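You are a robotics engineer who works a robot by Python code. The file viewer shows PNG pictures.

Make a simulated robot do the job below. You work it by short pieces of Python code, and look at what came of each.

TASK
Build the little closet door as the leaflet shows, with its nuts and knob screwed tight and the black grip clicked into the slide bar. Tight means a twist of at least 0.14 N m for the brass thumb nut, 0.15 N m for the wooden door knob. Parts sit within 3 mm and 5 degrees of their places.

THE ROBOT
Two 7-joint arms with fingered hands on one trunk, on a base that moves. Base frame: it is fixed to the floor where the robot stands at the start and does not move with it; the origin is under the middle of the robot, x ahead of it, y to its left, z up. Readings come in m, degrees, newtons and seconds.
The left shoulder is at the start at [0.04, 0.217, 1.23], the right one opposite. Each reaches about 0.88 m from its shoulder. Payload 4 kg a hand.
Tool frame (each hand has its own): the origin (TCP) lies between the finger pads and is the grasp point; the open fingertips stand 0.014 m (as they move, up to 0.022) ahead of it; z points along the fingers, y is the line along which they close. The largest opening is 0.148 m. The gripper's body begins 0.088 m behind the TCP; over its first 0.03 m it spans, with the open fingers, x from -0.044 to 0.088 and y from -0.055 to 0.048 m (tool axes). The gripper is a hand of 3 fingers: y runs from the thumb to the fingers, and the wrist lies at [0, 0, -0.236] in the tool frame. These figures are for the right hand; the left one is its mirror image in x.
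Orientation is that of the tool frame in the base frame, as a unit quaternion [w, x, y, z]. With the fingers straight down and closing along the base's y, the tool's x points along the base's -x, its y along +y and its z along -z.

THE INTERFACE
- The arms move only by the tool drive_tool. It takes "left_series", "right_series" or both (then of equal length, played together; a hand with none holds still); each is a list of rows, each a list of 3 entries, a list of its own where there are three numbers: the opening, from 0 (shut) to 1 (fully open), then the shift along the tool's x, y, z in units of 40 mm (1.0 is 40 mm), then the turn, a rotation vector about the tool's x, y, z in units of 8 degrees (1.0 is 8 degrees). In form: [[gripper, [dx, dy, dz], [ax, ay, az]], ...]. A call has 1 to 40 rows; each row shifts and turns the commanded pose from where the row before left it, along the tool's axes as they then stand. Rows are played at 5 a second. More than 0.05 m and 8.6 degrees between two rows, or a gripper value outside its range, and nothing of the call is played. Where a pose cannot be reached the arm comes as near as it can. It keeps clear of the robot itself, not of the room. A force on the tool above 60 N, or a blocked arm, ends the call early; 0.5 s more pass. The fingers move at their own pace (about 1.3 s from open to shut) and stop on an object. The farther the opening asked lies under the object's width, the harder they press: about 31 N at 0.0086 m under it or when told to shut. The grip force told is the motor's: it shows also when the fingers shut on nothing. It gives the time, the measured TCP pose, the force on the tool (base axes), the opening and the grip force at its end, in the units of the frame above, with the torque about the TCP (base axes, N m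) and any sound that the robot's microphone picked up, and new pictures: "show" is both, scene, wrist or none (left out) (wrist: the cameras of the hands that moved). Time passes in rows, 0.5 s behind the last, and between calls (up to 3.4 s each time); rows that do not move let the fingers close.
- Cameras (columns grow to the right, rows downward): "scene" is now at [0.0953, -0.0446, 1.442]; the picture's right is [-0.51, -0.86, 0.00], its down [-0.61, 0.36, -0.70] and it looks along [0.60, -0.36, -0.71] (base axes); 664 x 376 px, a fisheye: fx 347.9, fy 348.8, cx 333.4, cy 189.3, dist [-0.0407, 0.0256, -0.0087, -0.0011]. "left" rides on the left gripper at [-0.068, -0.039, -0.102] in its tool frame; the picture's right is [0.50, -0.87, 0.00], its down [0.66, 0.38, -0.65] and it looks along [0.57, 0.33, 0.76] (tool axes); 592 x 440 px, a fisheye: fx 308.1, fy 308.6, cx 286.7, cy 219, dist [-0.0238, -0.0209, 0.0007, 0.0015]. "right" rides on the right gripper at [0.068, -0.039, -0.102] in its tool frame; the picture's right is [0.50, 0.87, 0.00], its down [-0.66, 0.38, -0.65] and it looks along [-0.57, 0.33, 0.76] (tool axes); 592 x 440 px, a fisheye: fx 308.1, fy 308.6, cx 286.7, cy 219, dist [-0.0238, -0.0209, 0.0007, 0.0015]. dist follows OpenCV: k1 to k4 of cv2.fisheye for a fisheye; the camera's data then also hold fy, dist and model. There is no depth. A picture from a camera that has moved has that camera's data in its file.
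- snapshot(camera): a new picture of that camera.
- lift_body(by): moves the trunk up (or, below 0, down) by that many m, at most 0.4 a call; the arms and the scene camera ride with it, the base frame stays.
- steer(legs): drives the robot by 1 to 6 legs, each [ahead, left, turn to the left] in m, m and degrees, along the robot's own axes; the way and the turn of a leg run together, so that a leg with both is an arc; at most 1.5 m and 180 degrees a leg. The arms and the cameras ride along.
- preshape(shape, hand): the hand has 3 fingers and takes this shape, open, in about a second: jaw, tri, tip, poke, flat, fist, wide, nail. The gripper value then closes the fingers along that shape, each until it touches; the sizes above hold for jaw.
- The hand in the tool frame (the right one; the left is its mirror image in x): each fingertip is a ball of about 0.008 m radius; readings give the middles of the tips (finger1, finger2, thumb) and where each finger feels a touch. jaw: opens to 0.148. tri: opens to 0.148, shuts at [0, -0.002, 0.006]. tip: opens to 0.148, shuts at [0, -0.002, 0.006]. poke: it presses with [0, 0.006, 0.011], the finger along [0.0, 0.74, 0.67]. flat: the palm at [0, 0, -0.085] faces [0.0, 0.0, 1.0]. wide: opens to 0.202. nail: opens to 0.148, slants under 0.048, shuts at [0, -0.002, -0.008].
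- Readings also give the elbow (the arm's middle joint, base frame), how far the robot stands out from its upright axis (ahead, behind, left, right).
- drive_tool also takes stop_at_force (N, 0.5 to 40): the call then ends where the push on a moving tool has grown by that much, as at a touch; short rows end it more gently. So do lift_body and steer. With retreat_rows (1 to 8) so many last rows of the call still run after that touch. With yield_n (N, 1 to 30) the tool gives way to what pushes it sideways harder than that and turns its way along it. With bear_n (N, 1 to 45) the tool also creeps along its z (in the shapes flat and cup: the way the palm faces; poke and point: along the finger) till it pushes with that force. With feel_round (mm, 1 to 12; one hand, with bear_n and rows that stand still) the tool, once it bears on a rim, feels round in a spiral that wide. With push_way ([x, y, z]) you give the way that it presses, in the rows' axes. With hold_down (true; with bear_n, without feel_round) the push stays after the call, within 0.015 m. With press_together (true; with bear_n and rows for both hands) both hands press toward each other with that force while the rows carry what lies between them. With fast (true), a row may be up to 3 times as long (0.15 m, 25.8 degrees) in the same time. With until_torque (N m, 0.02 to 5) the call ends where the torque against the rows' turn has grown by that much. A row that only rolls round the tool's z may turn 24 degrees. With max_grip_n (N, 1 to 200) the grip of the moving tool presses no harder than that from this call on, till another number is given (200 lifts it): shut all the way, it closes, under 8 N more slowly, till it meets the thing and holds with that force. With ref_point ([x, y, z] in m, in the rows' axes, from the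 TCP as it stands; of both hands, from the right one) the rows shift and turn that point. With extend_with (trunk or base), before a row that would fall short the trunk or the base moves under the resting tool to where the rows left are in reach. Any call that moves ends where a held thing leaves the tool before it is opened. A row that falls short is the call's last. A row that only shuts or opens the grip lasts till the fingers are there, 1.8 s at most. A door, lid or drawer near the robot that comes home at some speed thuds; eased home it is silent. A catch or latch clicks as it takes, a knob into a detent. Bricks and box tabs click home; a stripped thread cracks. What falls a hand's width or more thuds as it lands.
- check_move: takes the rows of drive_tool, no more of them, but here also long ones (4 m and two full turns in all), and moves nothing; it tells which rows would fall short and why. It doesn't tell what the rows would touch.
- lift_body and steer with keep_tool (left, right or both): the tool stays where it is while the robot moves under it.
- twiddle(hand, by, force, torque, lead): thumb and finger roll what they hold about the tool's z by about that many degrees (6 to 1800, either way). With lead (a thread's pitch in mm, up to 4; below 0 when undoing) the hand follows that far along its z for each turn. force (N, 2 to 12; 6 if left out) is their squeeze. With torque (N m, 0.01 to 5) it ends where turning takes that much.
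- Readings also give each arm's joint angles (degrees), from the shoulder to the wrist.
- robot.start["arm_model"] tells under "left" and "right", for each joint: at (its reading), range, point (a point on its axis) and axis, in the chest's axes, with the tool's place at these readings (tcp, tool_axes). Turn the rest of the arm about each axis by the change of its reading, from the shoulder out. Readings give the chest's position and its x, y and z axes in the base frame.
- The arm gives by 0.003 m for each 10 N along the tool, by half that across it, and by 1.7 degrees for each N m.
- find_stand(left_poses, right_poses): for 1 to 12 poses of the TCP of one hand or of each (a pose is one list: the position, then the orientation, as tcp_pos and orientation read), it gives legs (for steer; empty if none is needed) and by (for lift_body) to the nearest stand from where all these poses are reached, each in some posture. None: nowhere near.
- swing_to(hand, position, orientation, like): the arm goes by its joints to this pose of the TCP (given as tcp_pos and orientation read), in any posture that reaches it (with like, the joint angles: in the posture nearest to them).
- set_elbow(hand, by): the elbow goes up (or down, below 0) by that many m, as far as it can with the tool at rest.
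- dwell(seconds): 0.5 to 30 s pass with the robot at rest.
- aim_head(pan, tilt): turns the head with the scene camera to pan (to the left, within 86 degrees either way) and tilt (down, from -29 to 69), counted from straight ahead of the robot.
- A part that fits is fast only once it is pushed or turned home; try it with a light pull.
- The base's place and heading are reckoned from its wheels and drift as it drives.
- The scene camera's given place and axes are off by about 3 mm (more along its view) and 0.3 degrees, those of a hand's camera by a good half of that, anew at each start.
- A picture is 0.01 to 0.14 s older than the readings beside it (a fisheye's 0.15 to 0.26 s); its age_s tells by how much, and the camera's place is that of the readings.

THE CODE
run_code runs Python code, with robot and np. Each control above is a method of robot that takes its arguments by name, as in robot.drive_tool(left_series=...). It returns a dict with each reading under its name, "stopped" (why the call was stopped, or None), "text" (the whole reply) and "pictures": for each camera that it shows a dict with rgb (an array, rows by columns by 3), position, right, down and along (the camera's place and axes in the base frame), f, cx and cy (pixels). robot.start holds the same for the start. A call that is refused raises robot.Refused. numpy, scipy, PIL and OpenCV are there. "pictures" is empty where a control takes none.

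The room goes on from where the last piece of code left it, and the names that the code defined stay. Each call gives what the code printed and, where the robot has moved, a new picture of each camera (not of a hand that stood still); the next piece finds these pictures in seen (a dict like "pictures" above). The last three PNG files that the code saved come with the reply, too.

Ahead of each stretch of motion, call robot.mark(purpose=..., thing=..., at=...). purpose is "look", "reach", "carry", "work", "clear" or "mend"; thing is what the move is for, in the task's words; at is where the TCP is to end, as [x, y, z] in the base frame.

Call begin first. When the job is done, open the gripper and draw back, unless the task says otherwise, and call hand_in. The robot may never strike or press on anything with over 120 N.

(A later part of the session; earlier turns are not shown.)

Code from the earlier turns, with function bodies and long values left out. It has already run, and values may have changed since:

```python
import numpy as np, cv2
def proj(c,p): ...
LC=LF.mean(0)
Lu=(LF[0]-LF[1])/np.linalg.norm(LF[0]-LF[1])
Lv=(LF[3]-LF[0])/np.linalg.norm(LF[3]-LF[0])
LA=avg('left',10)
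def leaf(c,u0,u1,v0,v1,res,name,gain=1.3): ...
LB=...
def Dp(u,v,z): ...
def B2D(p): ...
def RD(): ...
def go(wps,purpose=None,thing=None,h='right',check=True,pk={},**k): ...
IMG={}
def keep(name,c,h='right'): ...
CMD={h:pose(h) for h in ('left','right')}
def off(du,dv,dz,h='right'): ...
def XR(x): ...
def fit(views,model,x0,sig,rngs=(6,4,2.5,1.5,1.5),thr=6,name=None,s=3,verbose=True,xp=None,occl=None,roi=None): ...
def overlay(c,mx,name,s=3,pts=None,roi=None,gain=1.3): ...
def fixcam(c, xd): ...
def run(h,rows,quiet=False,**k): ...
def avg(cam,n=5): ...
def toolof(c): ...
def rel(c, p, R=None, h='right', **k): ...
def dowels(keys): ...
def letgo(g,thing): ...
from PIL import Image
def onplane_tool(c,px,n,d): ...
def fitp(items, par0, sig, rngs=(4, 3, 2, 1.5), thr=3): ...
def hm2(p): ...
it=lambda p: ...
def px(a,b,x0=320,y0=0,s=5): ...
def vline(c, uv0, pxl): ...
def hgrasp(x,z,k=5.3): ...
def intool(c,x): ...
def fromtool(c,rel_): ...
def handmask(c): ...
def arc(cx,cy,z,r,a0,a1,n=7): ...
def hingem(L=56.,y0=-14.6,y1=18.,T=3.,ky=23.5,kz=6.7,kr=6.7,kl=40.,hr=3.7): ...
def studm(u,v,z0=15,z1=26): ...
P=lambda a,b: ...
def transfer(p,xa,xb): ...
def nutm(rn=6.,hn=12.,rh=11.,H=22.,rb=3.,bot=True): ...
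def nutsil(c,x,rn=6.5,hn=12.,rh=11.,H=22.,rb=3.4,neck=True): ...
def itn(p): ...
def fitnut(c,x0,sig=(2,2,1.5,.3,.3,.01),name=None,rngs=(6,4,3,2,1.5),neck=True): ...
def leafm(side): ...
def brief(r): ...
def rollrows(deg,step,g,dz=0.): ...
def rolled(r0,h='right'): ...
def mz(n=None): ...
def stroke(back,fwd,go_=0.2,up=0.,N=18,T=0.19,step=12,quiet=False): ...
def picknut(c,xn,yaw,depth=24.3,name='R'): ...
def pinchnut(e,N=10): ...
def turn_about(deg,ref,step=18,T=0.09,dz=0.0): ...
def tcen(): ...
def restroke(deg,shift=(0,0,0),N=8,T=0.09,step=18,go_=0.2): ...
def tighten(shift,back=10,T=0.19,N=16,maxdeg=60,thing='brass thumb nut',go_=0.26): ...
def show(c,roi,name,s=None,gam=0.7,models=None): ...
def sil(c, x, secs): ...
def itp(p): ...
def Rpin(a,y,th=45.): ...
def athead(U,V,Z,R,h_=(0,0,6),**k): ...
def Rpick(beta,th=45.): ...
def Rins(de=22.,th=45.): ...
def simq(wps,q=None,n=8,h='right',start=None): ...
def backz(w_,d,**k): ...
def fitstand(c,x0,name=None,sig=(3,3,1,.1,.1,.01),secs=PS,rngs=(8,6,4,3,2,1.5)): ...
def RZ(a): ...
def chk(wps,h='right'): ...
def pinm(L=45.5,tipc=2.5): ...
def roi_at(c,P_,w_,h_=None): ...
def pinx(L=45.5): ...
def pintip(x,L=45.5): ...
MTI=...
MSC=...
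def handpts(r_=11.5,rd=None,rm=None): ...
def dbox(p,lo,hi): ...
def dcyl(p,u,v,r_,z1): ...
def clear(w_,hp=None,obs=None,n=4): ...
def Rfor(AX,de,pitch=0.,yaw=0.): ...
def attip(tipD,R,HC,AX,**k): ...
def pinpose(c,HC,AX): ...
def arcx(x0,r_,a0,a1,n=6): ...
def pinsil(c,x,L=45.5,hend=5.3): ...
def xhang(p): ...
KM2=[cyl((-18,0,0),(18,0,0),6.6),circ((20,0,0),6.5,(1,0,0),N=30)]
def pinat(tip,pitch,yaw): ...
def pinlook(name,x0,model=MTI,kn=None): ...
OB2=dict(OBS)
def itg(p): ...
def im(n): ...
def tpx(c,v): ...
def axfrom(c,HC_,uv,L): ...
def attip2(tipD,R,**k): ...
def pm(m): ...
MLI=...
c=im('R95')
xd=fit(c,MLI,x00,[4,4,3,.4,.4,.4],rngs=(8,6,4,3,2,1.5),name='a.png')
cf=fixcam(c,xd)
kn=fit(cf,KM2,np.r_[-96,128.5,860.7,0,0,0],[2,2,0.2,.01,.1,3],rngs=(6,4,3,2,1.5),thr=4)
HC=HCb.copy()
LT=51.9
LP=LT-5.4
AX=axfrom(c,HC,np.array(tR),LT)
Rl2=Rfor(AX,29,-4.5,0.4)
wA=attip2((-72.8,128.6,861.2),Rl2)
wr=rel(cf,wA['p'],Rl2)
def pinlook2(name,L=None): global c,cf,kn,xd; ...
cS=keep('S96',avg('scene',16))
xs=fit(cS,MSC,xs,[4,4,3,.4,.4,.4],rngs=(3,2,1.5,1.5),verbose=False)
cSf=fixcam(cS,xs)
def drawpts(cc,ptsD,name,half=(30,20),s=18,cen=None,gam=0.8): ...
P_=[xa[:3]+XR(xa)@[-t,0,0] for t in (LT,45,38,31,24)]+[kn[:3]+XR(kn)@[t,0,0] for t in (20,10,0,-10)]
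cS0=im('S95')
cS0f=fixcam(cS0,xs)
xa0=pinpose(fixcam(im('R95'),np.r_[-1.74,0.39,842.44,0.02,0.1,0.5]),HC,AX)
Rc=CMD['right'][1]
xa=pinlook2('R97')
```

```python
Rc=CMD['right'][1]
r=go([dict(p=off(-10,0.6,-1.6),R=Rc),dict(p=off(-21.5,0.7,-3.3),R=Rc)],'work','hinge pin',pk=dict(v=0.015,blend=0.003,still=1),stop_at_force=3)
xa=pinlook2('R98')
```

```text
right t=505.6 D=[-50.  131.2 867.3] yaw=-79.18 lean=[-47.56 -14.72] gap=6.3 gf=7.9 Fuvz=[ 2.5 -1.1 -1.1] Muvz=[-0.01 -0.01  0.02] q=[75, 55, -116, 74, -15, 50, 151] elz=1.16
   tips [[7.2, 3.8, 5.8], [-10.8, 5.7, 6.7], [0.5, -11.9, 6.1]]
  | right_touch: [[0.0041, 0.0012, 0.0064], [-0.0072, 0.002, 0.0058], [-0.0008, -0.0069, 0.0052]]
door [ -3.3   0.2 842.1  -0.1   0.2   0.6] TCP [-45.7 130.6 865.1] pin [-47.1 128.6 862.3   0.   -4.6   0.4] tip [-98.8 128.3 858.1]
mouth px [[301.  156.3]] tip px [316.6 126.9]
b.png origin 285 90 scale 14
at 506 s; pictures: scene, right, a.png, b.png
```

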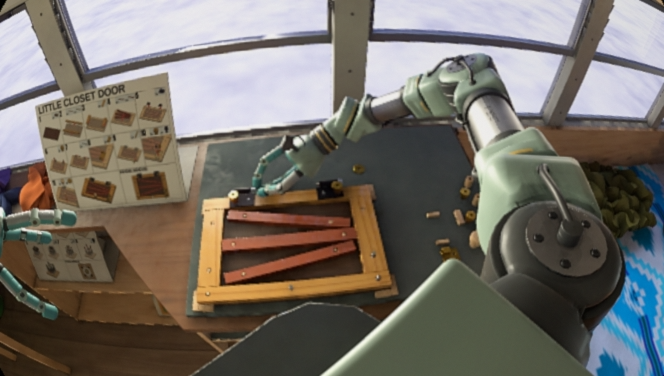

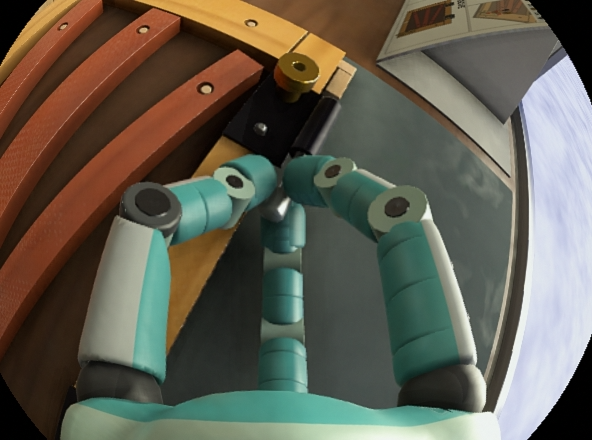

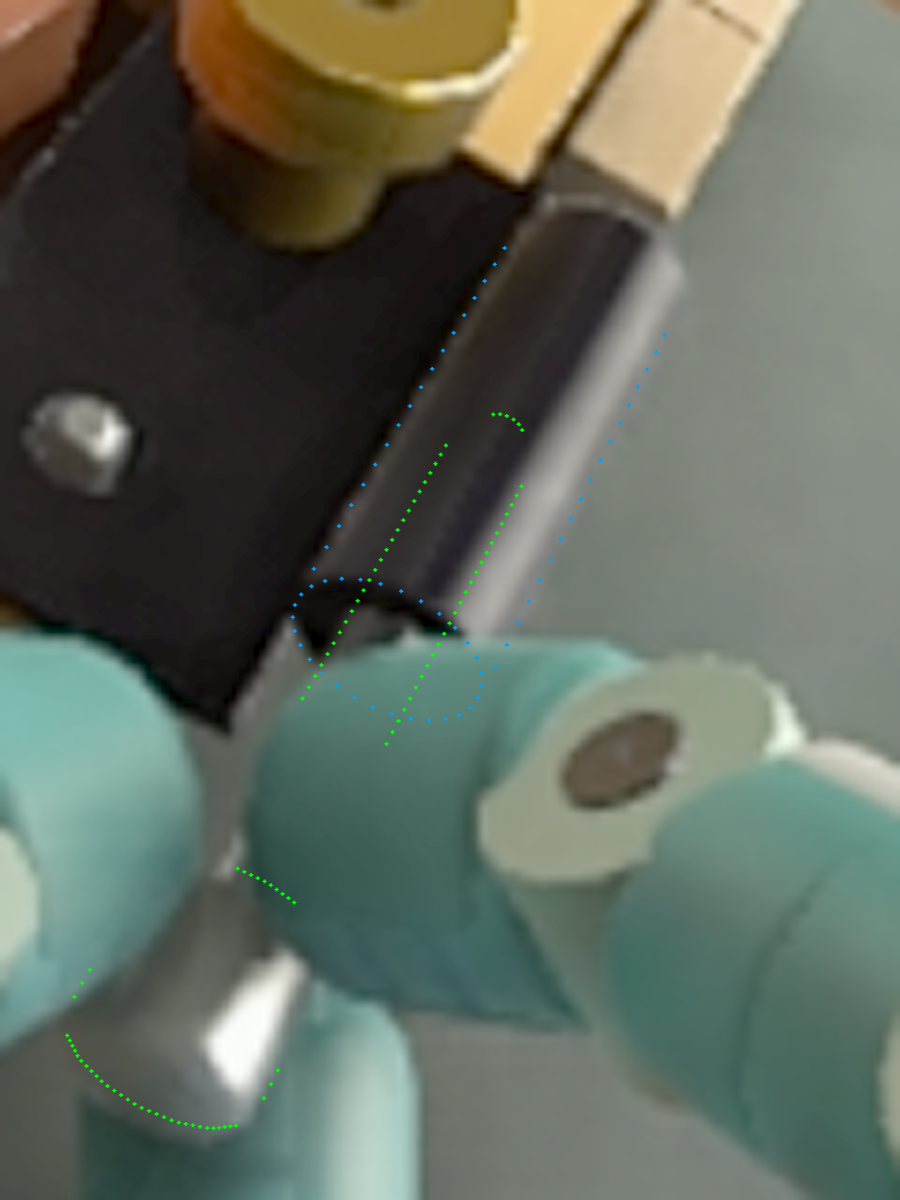

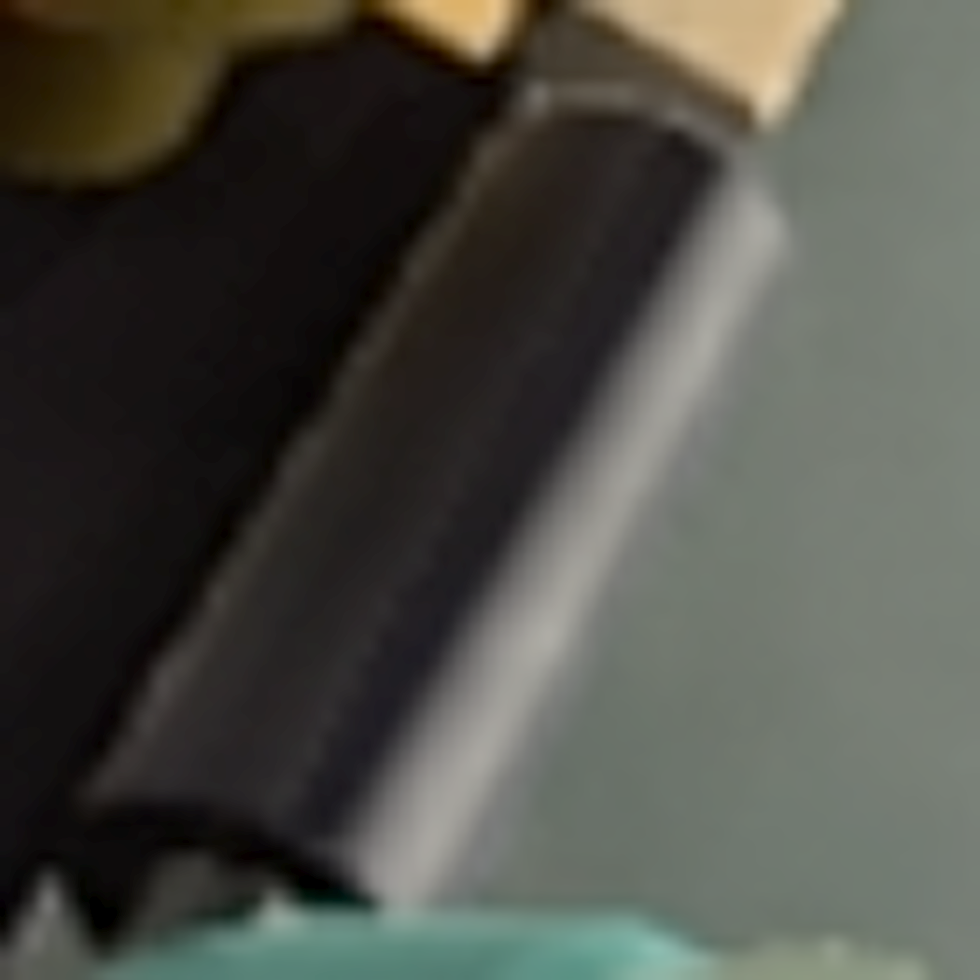

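```python
for n in ['R88','R89','R90']:
    cc=im(n); x_=fit(cc,MTI,np.r_[-3,-1,840.3,-.3,0,.6],[4,4,3,.4,.4,.4],rngs=(8,6,4,3,2,1.5),verbose=False); ccf=fixcam(cc,x_); pt,Rt=toolof(ccf)
    print(n,x_.round(1),'TCP',B2D(pt).round(1),'cluster',B2D(pt+Rt@[0,0,.006]).round(1),'z',(RD().T@Rt[:,2]).round(2),'x',(RD().T@Rt[:,0]).round(2))
pt,Rt=toolof(cf); print('now',B2D(pt).round(1),B2D(pt+Rt@[0,0,.006]).round(1),'z',(RD().T@Rt[:,2]).round(2),'x',(RD().T@Rt[:,0]).round(2))
OB3=dict(OB2); 
def dhead(p,u0=-52.5,u1=-41.7): return np.hypot(max(0,np.hypot(p[1]-128.7,p[2]-860.2)-6),max(0,u0-p[0],p[0]-u1))
OB3['head']=dhead
for d in (0,5,10,15): print(d,clear(backz(dict(p=pt,R=Rt),d),handpts(17.5),OB3,4))
wb=dict(p=Dp(-23,130,862.5)-Rt@[0,0,.006],R=Rt); print(B2D(wb['p']),clear(wb,handpts(8.5),OB3,4),clear(wb,handpts(17.5),OB3,4))
```

```text
R88 [ -3.2  -1.6 840.1  -0.4   0.1   0.7] TCP [142.4 133.1 864.5] cluster [137.5 131.5 861.4] z [-0.81 -0.27 -0.52] x [-0.57  0.14  0.81]
R89 [ -3.4  -1.9 839.8  -0.6   0.    0.8] TCP [169.8 132.1 866. ] cluster [165.  130.5 862.9] z [-0.81 -0.27 -0.52] x [-0.57  0.14  0.81]
R90 [ -1.9  -1.6 841.6  -0.5   0.1   0.6] TCP [143.2 131.8 865.7] cluster [138.4 130.1 862.6] z [-0.81 -0.27 -0.52] x [-0.57  0.14  0.81]
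now [-45.7 130.6 865.1] [-50.7 129.2 862.1] z [-0.83 -0.25 -0.5 ] x [-0.52  0.04  0.85]
0 [('f20/head', -0.6), ('f22/mat', 0.4), ('f21/mat', 0.8), ('th0/door', 1.3)]
5 [('f20/head', -1.6), ('th0/head', 1.4), ('f22/mat', 2.9), ('f21/mat', 3.3)]
10 [('f20/head', -0.5), ('th0/head', 1.9), ('f22/mat', 5.4), ('f21/mat', 5.8)]
15 [('f20/head', 2.5), ('th0/head', 4.0), ('f22/mat', 7.9), ('f21/mat', 8.3)]
[-18.0068 131.4706 865.4842] [('th0/door', 0.3), ('f20/door', 4.4), ('f10/head', 5.1), ('f22/mat', 8.2)] [('f22/mat', 0.8), ('f21/mat', 1.2), ('th0/door', 1.6), ('f20/mat', 3.4)]
at 506 s; pictures: none, as the robot has not moved
```

```python
p,Rc=CMD['right']
robot.mark(purpose='clear',thing='hinge pin',at=[float(x) for x in p-Rc[:,2]*0.015])
wbr=rel(cf,wb['p']); w15=dict(p=p-Rc[:,2]*0.015,R=Rc,g=0.145)
rows=[[0.145,[0,0,0],[0,0,0]]]
r=run('right',rows)
r=go([w15,dict(p=wbr['p']+RD()@[0,0,0.001],R=Rc,g=0.145),],'reach','hinge pin',pk=dict(v=0.04,blend=0.004,still=0),stop_at_force=3)
r=run('right',[[0.0,[0,0,0],[0,0,0]]],max_grip_n=8)
xa=pinlook2('R99')
```

```text
right t=506.9 D=[-52.5 129.2 867. ] yaw=-78.97 lean=[-47.67 -14.59] gap=20.9 gf=0.0 Fuvz=[ 0.2  0.9 -0.8] Muvz=[ 0.01  0.01 -0.01] q=[75, 55, -116, 74, -15, 50, 151] elz=1.16
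   tips [[16.4, 9.0, 6.6], [-15.9, 8.5, 6.5], [0.3, -19.0, 5.5]]
  | right_mean force: [-0.2, -0.32, -0.24]
right t=508.7 D=[-23.  131.2 869.1] yaw=-78.97 lean=[-47.67 -14.59] gap=20.9 gf=0.1 Fuvz=[-0.3 -0.7 -0.1] Muvz=[ 0.05  0.   -0.01] q=[75, 58, -116, 75, -16, 52, 149] elz=1.16
   tips [[16.4, 9.0, 6.6], [-15.9, 8.5, 6.5], [0.3, -19.0, 5.5]]
right t=510.1 D=[-22.9 131.4 869.1] yaw=-78.97 lean=[-47.67 -14.59] gap=0.2 gf=8.1 Fuvz=[0.1 0.8 0.2] Muvz=[ 0.01 -0.02  0.03] q=[75, 58, -116, 75, -16, 52, 149] elz=1.16
   tips [[5.8, 3.4, 6.7], [-4.8, 2.6, 6.2], [0.3, -6.7, 6.6]]
  | right_mean force: [-0.07, 0.19, 0.18]
door [ -2.3  -0.1 840.6   0.    0.2   0.5] TCP [-19.6 132.  866.5] pin [-20.9 130.  863.7   0.   -4.5   0.5] tip [-72.6 129.6 859.6]
mouth px [[317.8 121.4]] tip px [316.6 126.9]
b.png origin 285 90 scale 14
at 510 s; pictures: scene, right, a.png, b.png
```

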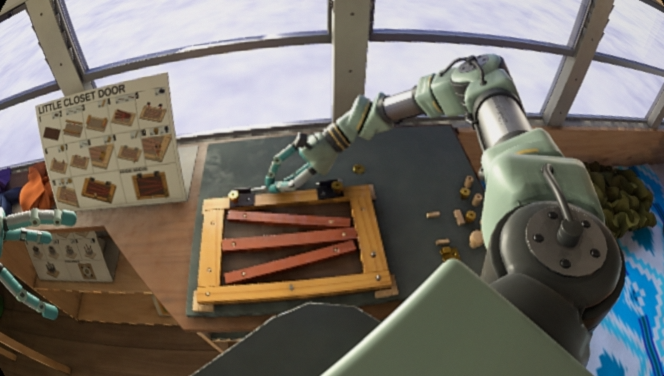

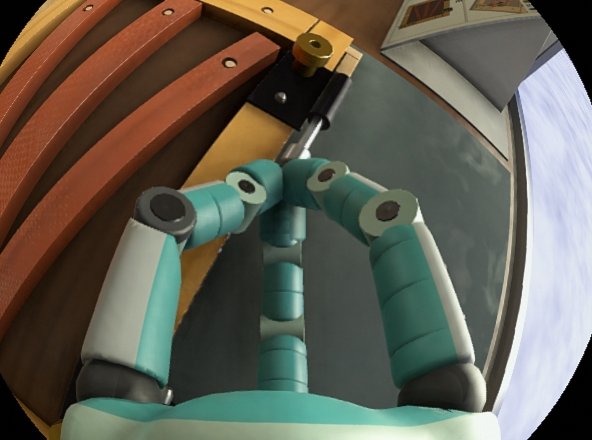

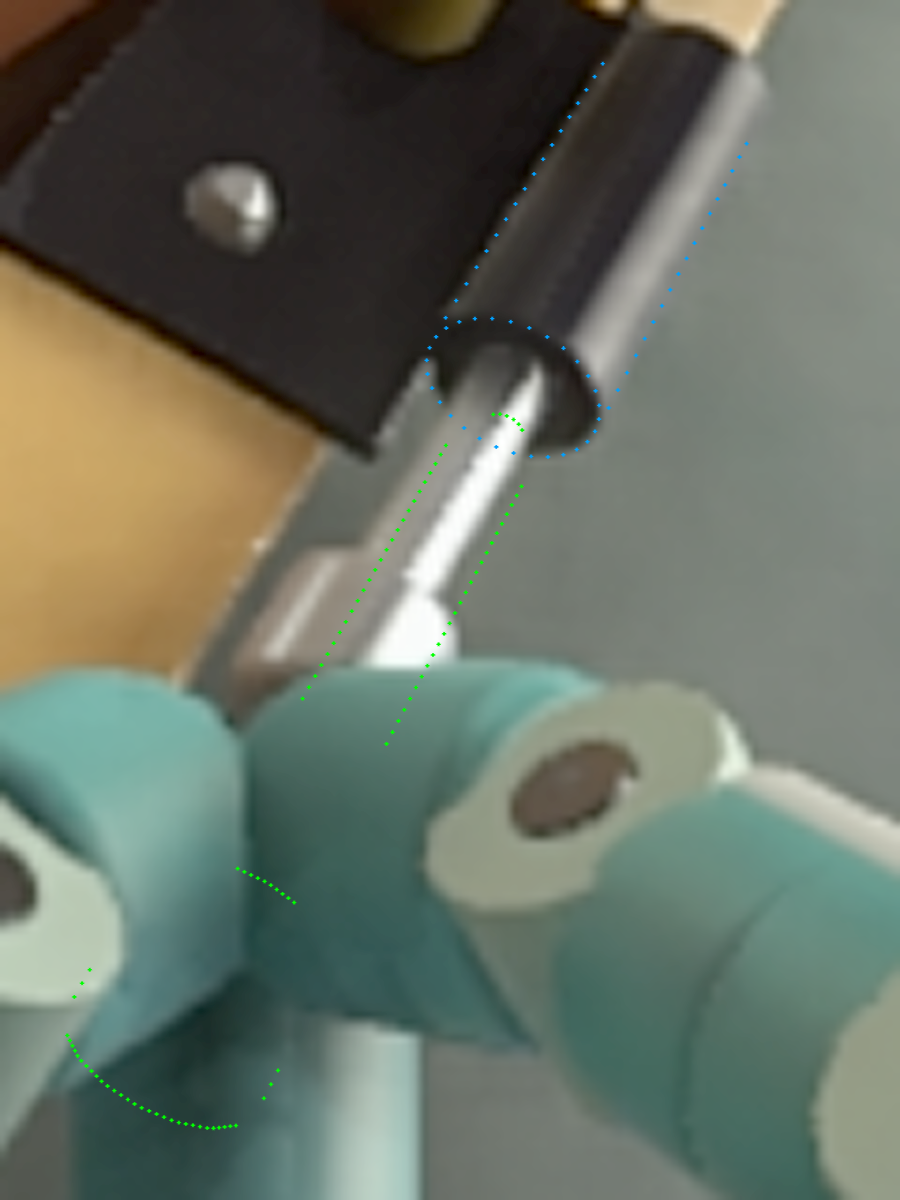

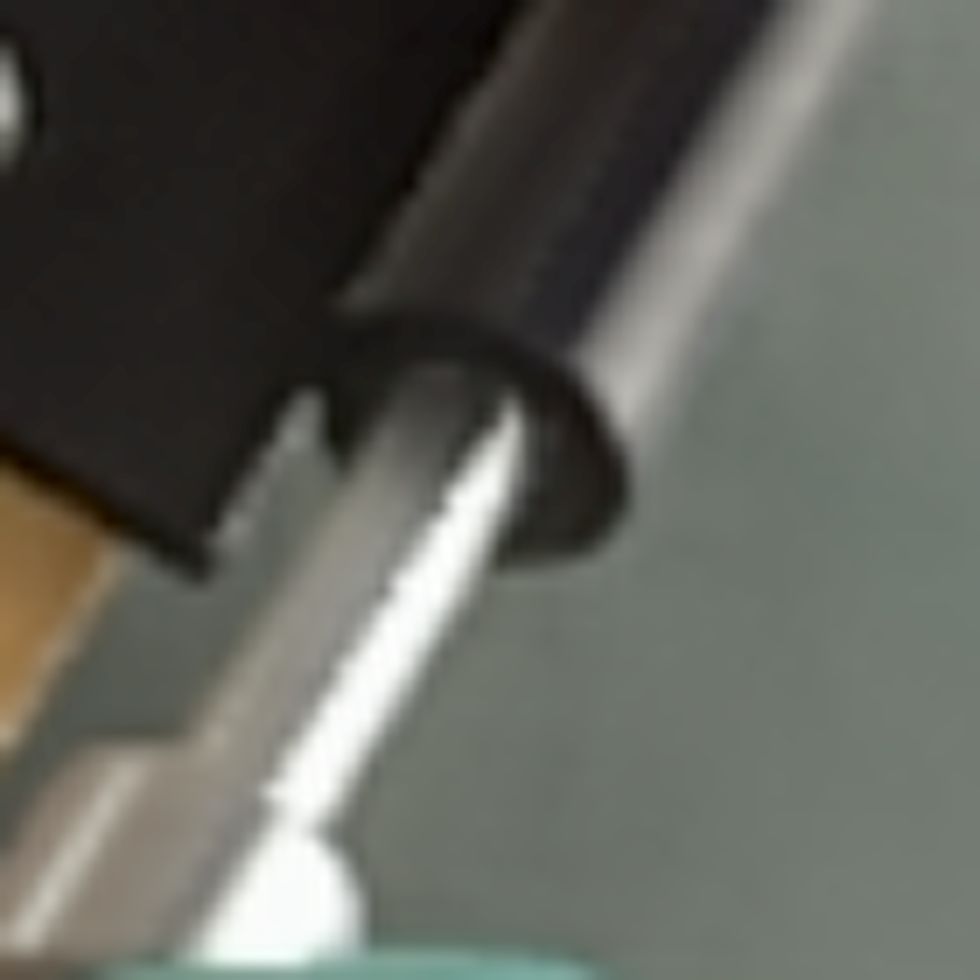

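```python
Rc=CMD['right'][1]
r=go([dict(p=off(-10,-0.6,-0.8),R=Rc),dict(p=off(-32,-0.8,-0.9),R=Rc)],'work','hinge pin',pk=dict(v=0.02,blend=0.003,still=1),stop_at_force=5)
print(r['stopped'])
xa=pinlook2('R100')
cS=keep('S100',avg('scene',10)); show(cS,(215,160,305,220),'c.png',12)
```

```text
right t=513.1 D=[-51.4 130.7 867.4] yaw=-78.94 lean=[-47.58 -14.69] gap=0.2 gf=8.2 Fuvz=[ 3.1 -0.6 -0.5] Muvz=[-0.02 -0.01  0.04] q=[75, 55, -116, 74, -15, 50, 152] elz=1.16
   tips [[5.6, 2.6, 6.6], [-4.8, 2.6, 6.2], [0.3, -6.7, 6.6]]
  STOPPED: stopped in row 11 (right hand): the force on the tool changed by as much as was asked; the commanded pose now lies on the row's line, as far along as the tool got
  | stopped in row 11 (right hand): the force on the tool changed by as much as was asked; the commanded pose now lies on the row's line, as far along as the tool got
stopped in row 11 (right hand): the force on the tool changed by as much as was asked; the commanded pose now lies on the row's line, as far along as the tool got
door [ -1.7   0.5 840.7  -0.    0.1   0.4] TCP [-47.5 131.7 865. ] pin [-48.9 129.7 862.1   0.   -4.5   0.5] tip [-100.6  129.2  858. ]
mouth px [[297.7 157.8]] tip px [316.6 126.9]
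b.png origin 285 90 scale 14
c.png origin 215 160 scale 12
at 513 s; pictures: scene, right, a.png, b.png, c.png
```

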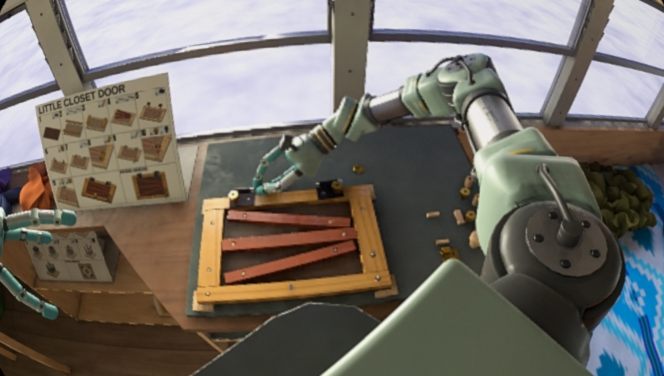

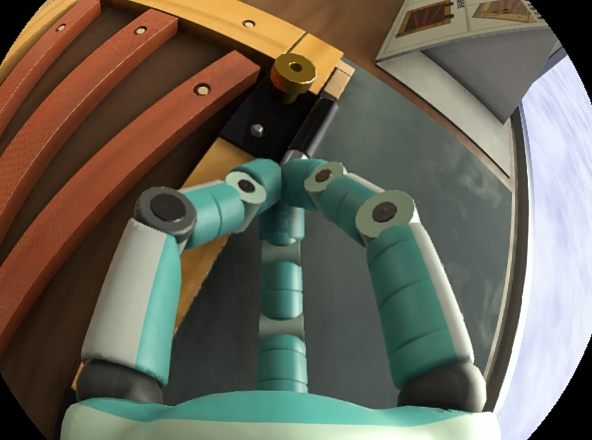

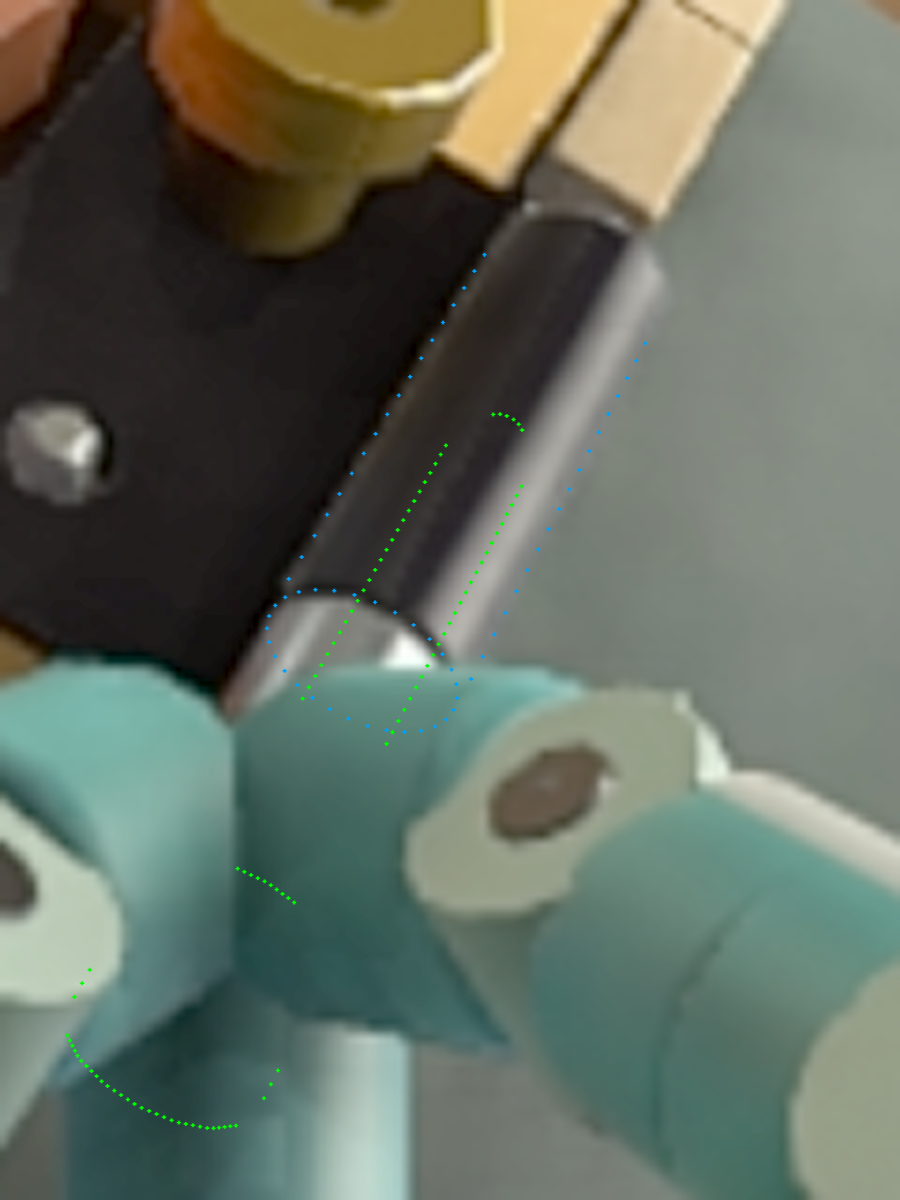

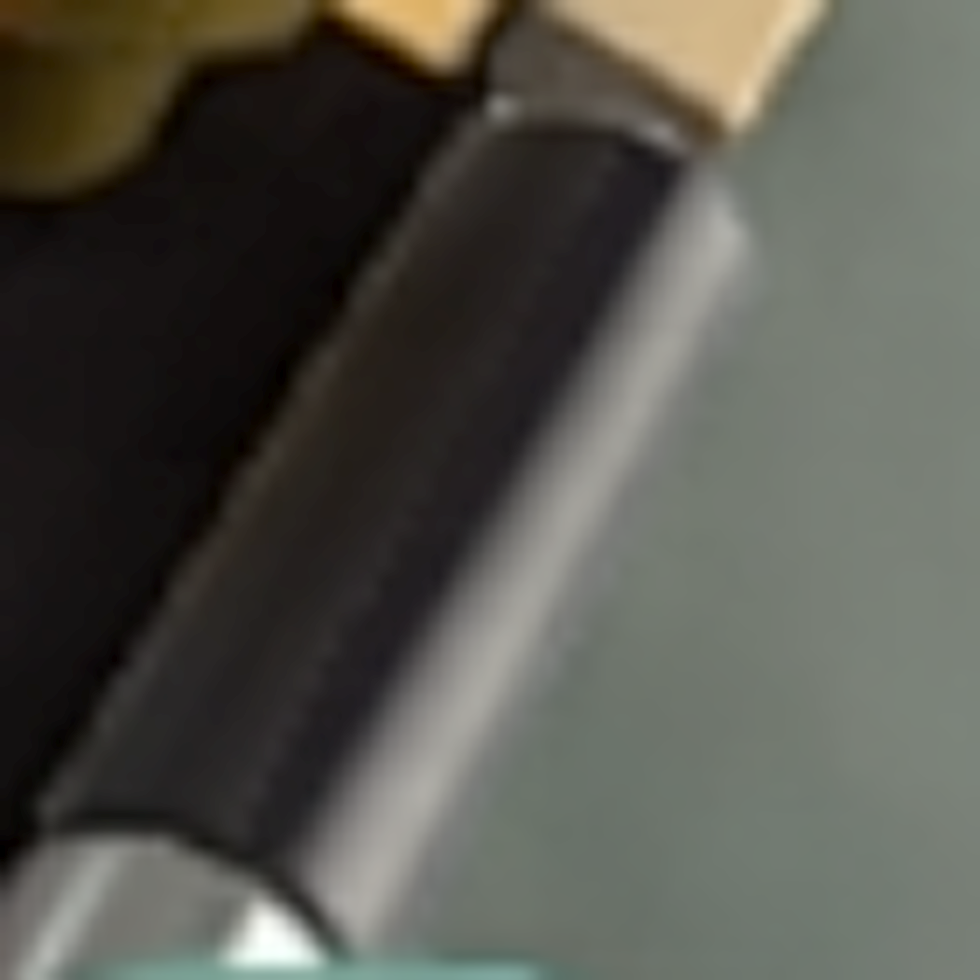

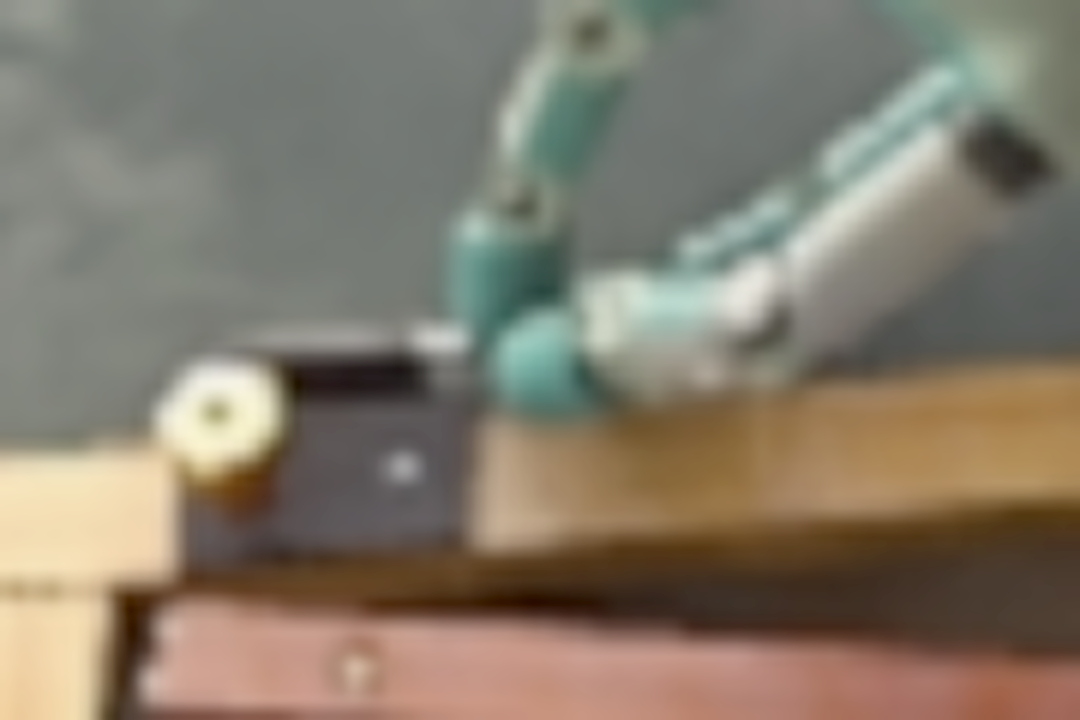

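```python
cL=keep('L100',avg('left',10)); show(cL,(330,115,400,165),'c.png',14)
print([k for k in IMG])
```

```text
c.png origin 330 115 scale 14
['R4', 'R5', 'R6', 'R7', 'R8', 'R9', 'R10', 'R11', 'R12', 'R13', 'R14', 'R15', 'R16', 'R17', 'R18', 'R19', 'R20', 'R21', 'R22', 'R23', 'R24', 'R25', 'R26', 'R27', 'R28', 'R29', 'R126', 'R31', 'R32', 'R33', 'R130', 'R35', 'R36', 'R37', 'R38', 'R39', 'R40', 'R41', 'R42', 'R43', 'R44', 'R45', 'R46', 'R47', 'R48', 'R49', 'R50', 'R51', 'R52', 'R53', 'R54', 'R55', 'R56', 'R57', 'R58', 'R59', 'R60', 'R61', 'R62', 'R63', 'R64', 'R65', 'R66', 'R67', 'R68', 'R69', 'R70', 'R71', 'R72', 'R73', 'R74', 'R75', 'R76', 'R77', 'R78', 'R79', 'R80', 'R81', 'R82', 'R83', 'R84', 'R85', 'R86', 'R87', 'R88', 'R89', 'R90', 'R91', 'R92', 'R93', 'R94', 'R95', 'S95', 'L95', 'R96', 'S96', 'R97', 'R98', 'R99', 'R100', 'S100', 'L100']
at 513 s; pictures: c.png
```

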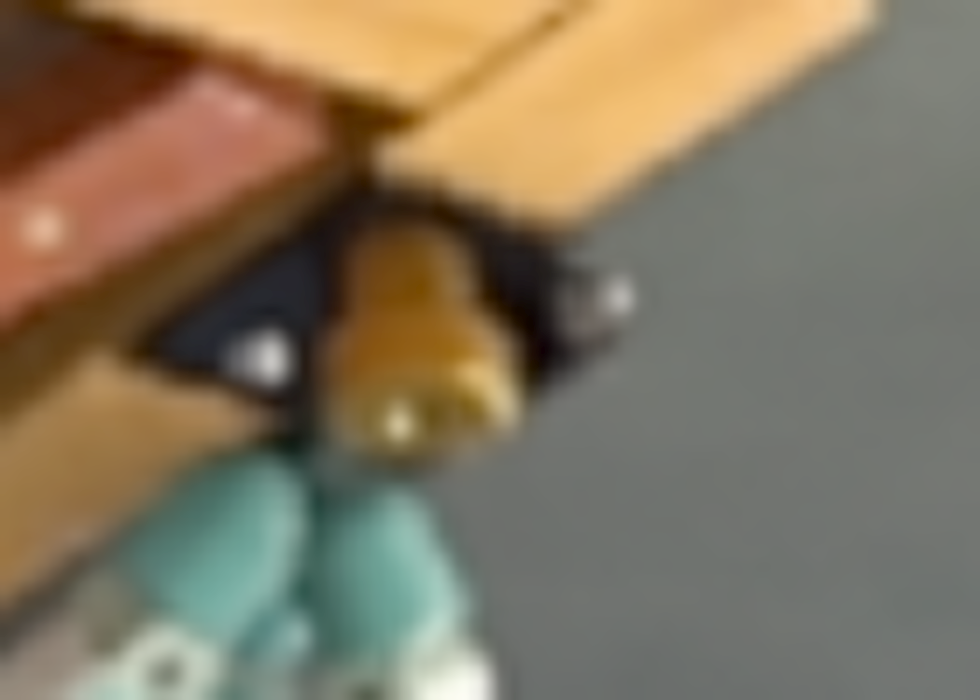

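```python
print(LC,Lu,Lv)
leaf(LA,-0.17,0.17,-0.15,0.15,0.00028,'a.png'); leaf(LB,-0.17,0.17,-0.15,0.15,0.00028,'b.png')
```

```text
[0.9287 0.2668 0.9534] [-0.2558 -0.9667  0.    ] [ 0.4833 -0.1279  0.8661]
at 513 s; pictures: a.png, b.png
```

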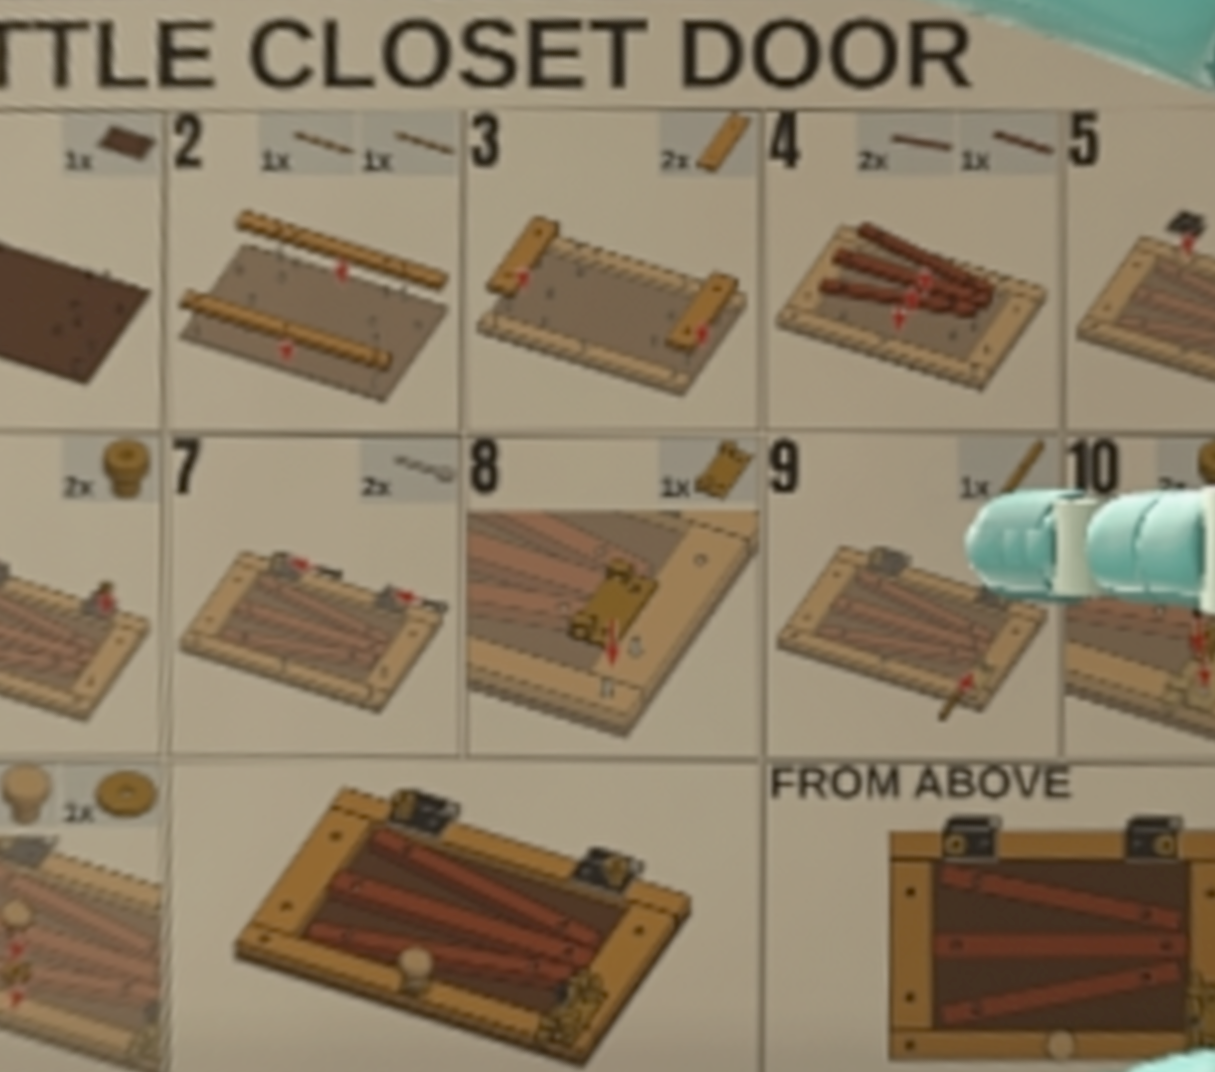

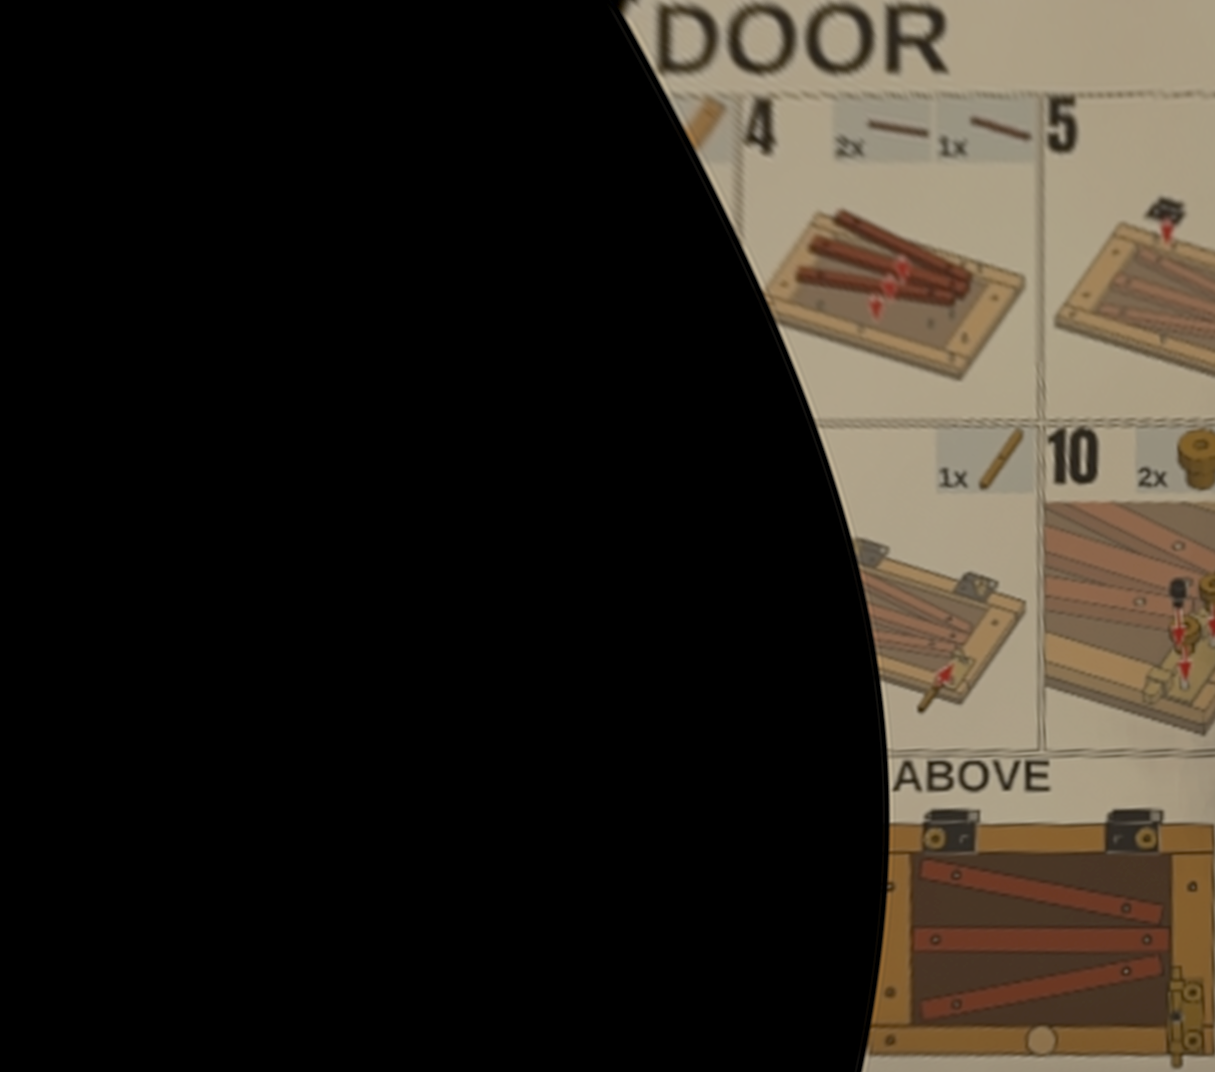

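```python
leaf(LB,0.135,0.18,-0.155,-0.11,0.00004,'a.png',1.6); leaf(LB,0.07,0.21,-0.065,0.035,0.00011,'b.png',1.4); leaf(LA,-0.045,0.045,-0.06,0.03,0.00008,'c.png',1.5)
```

```text
at 513 s; pictures: a.png, b.png, c.png
```

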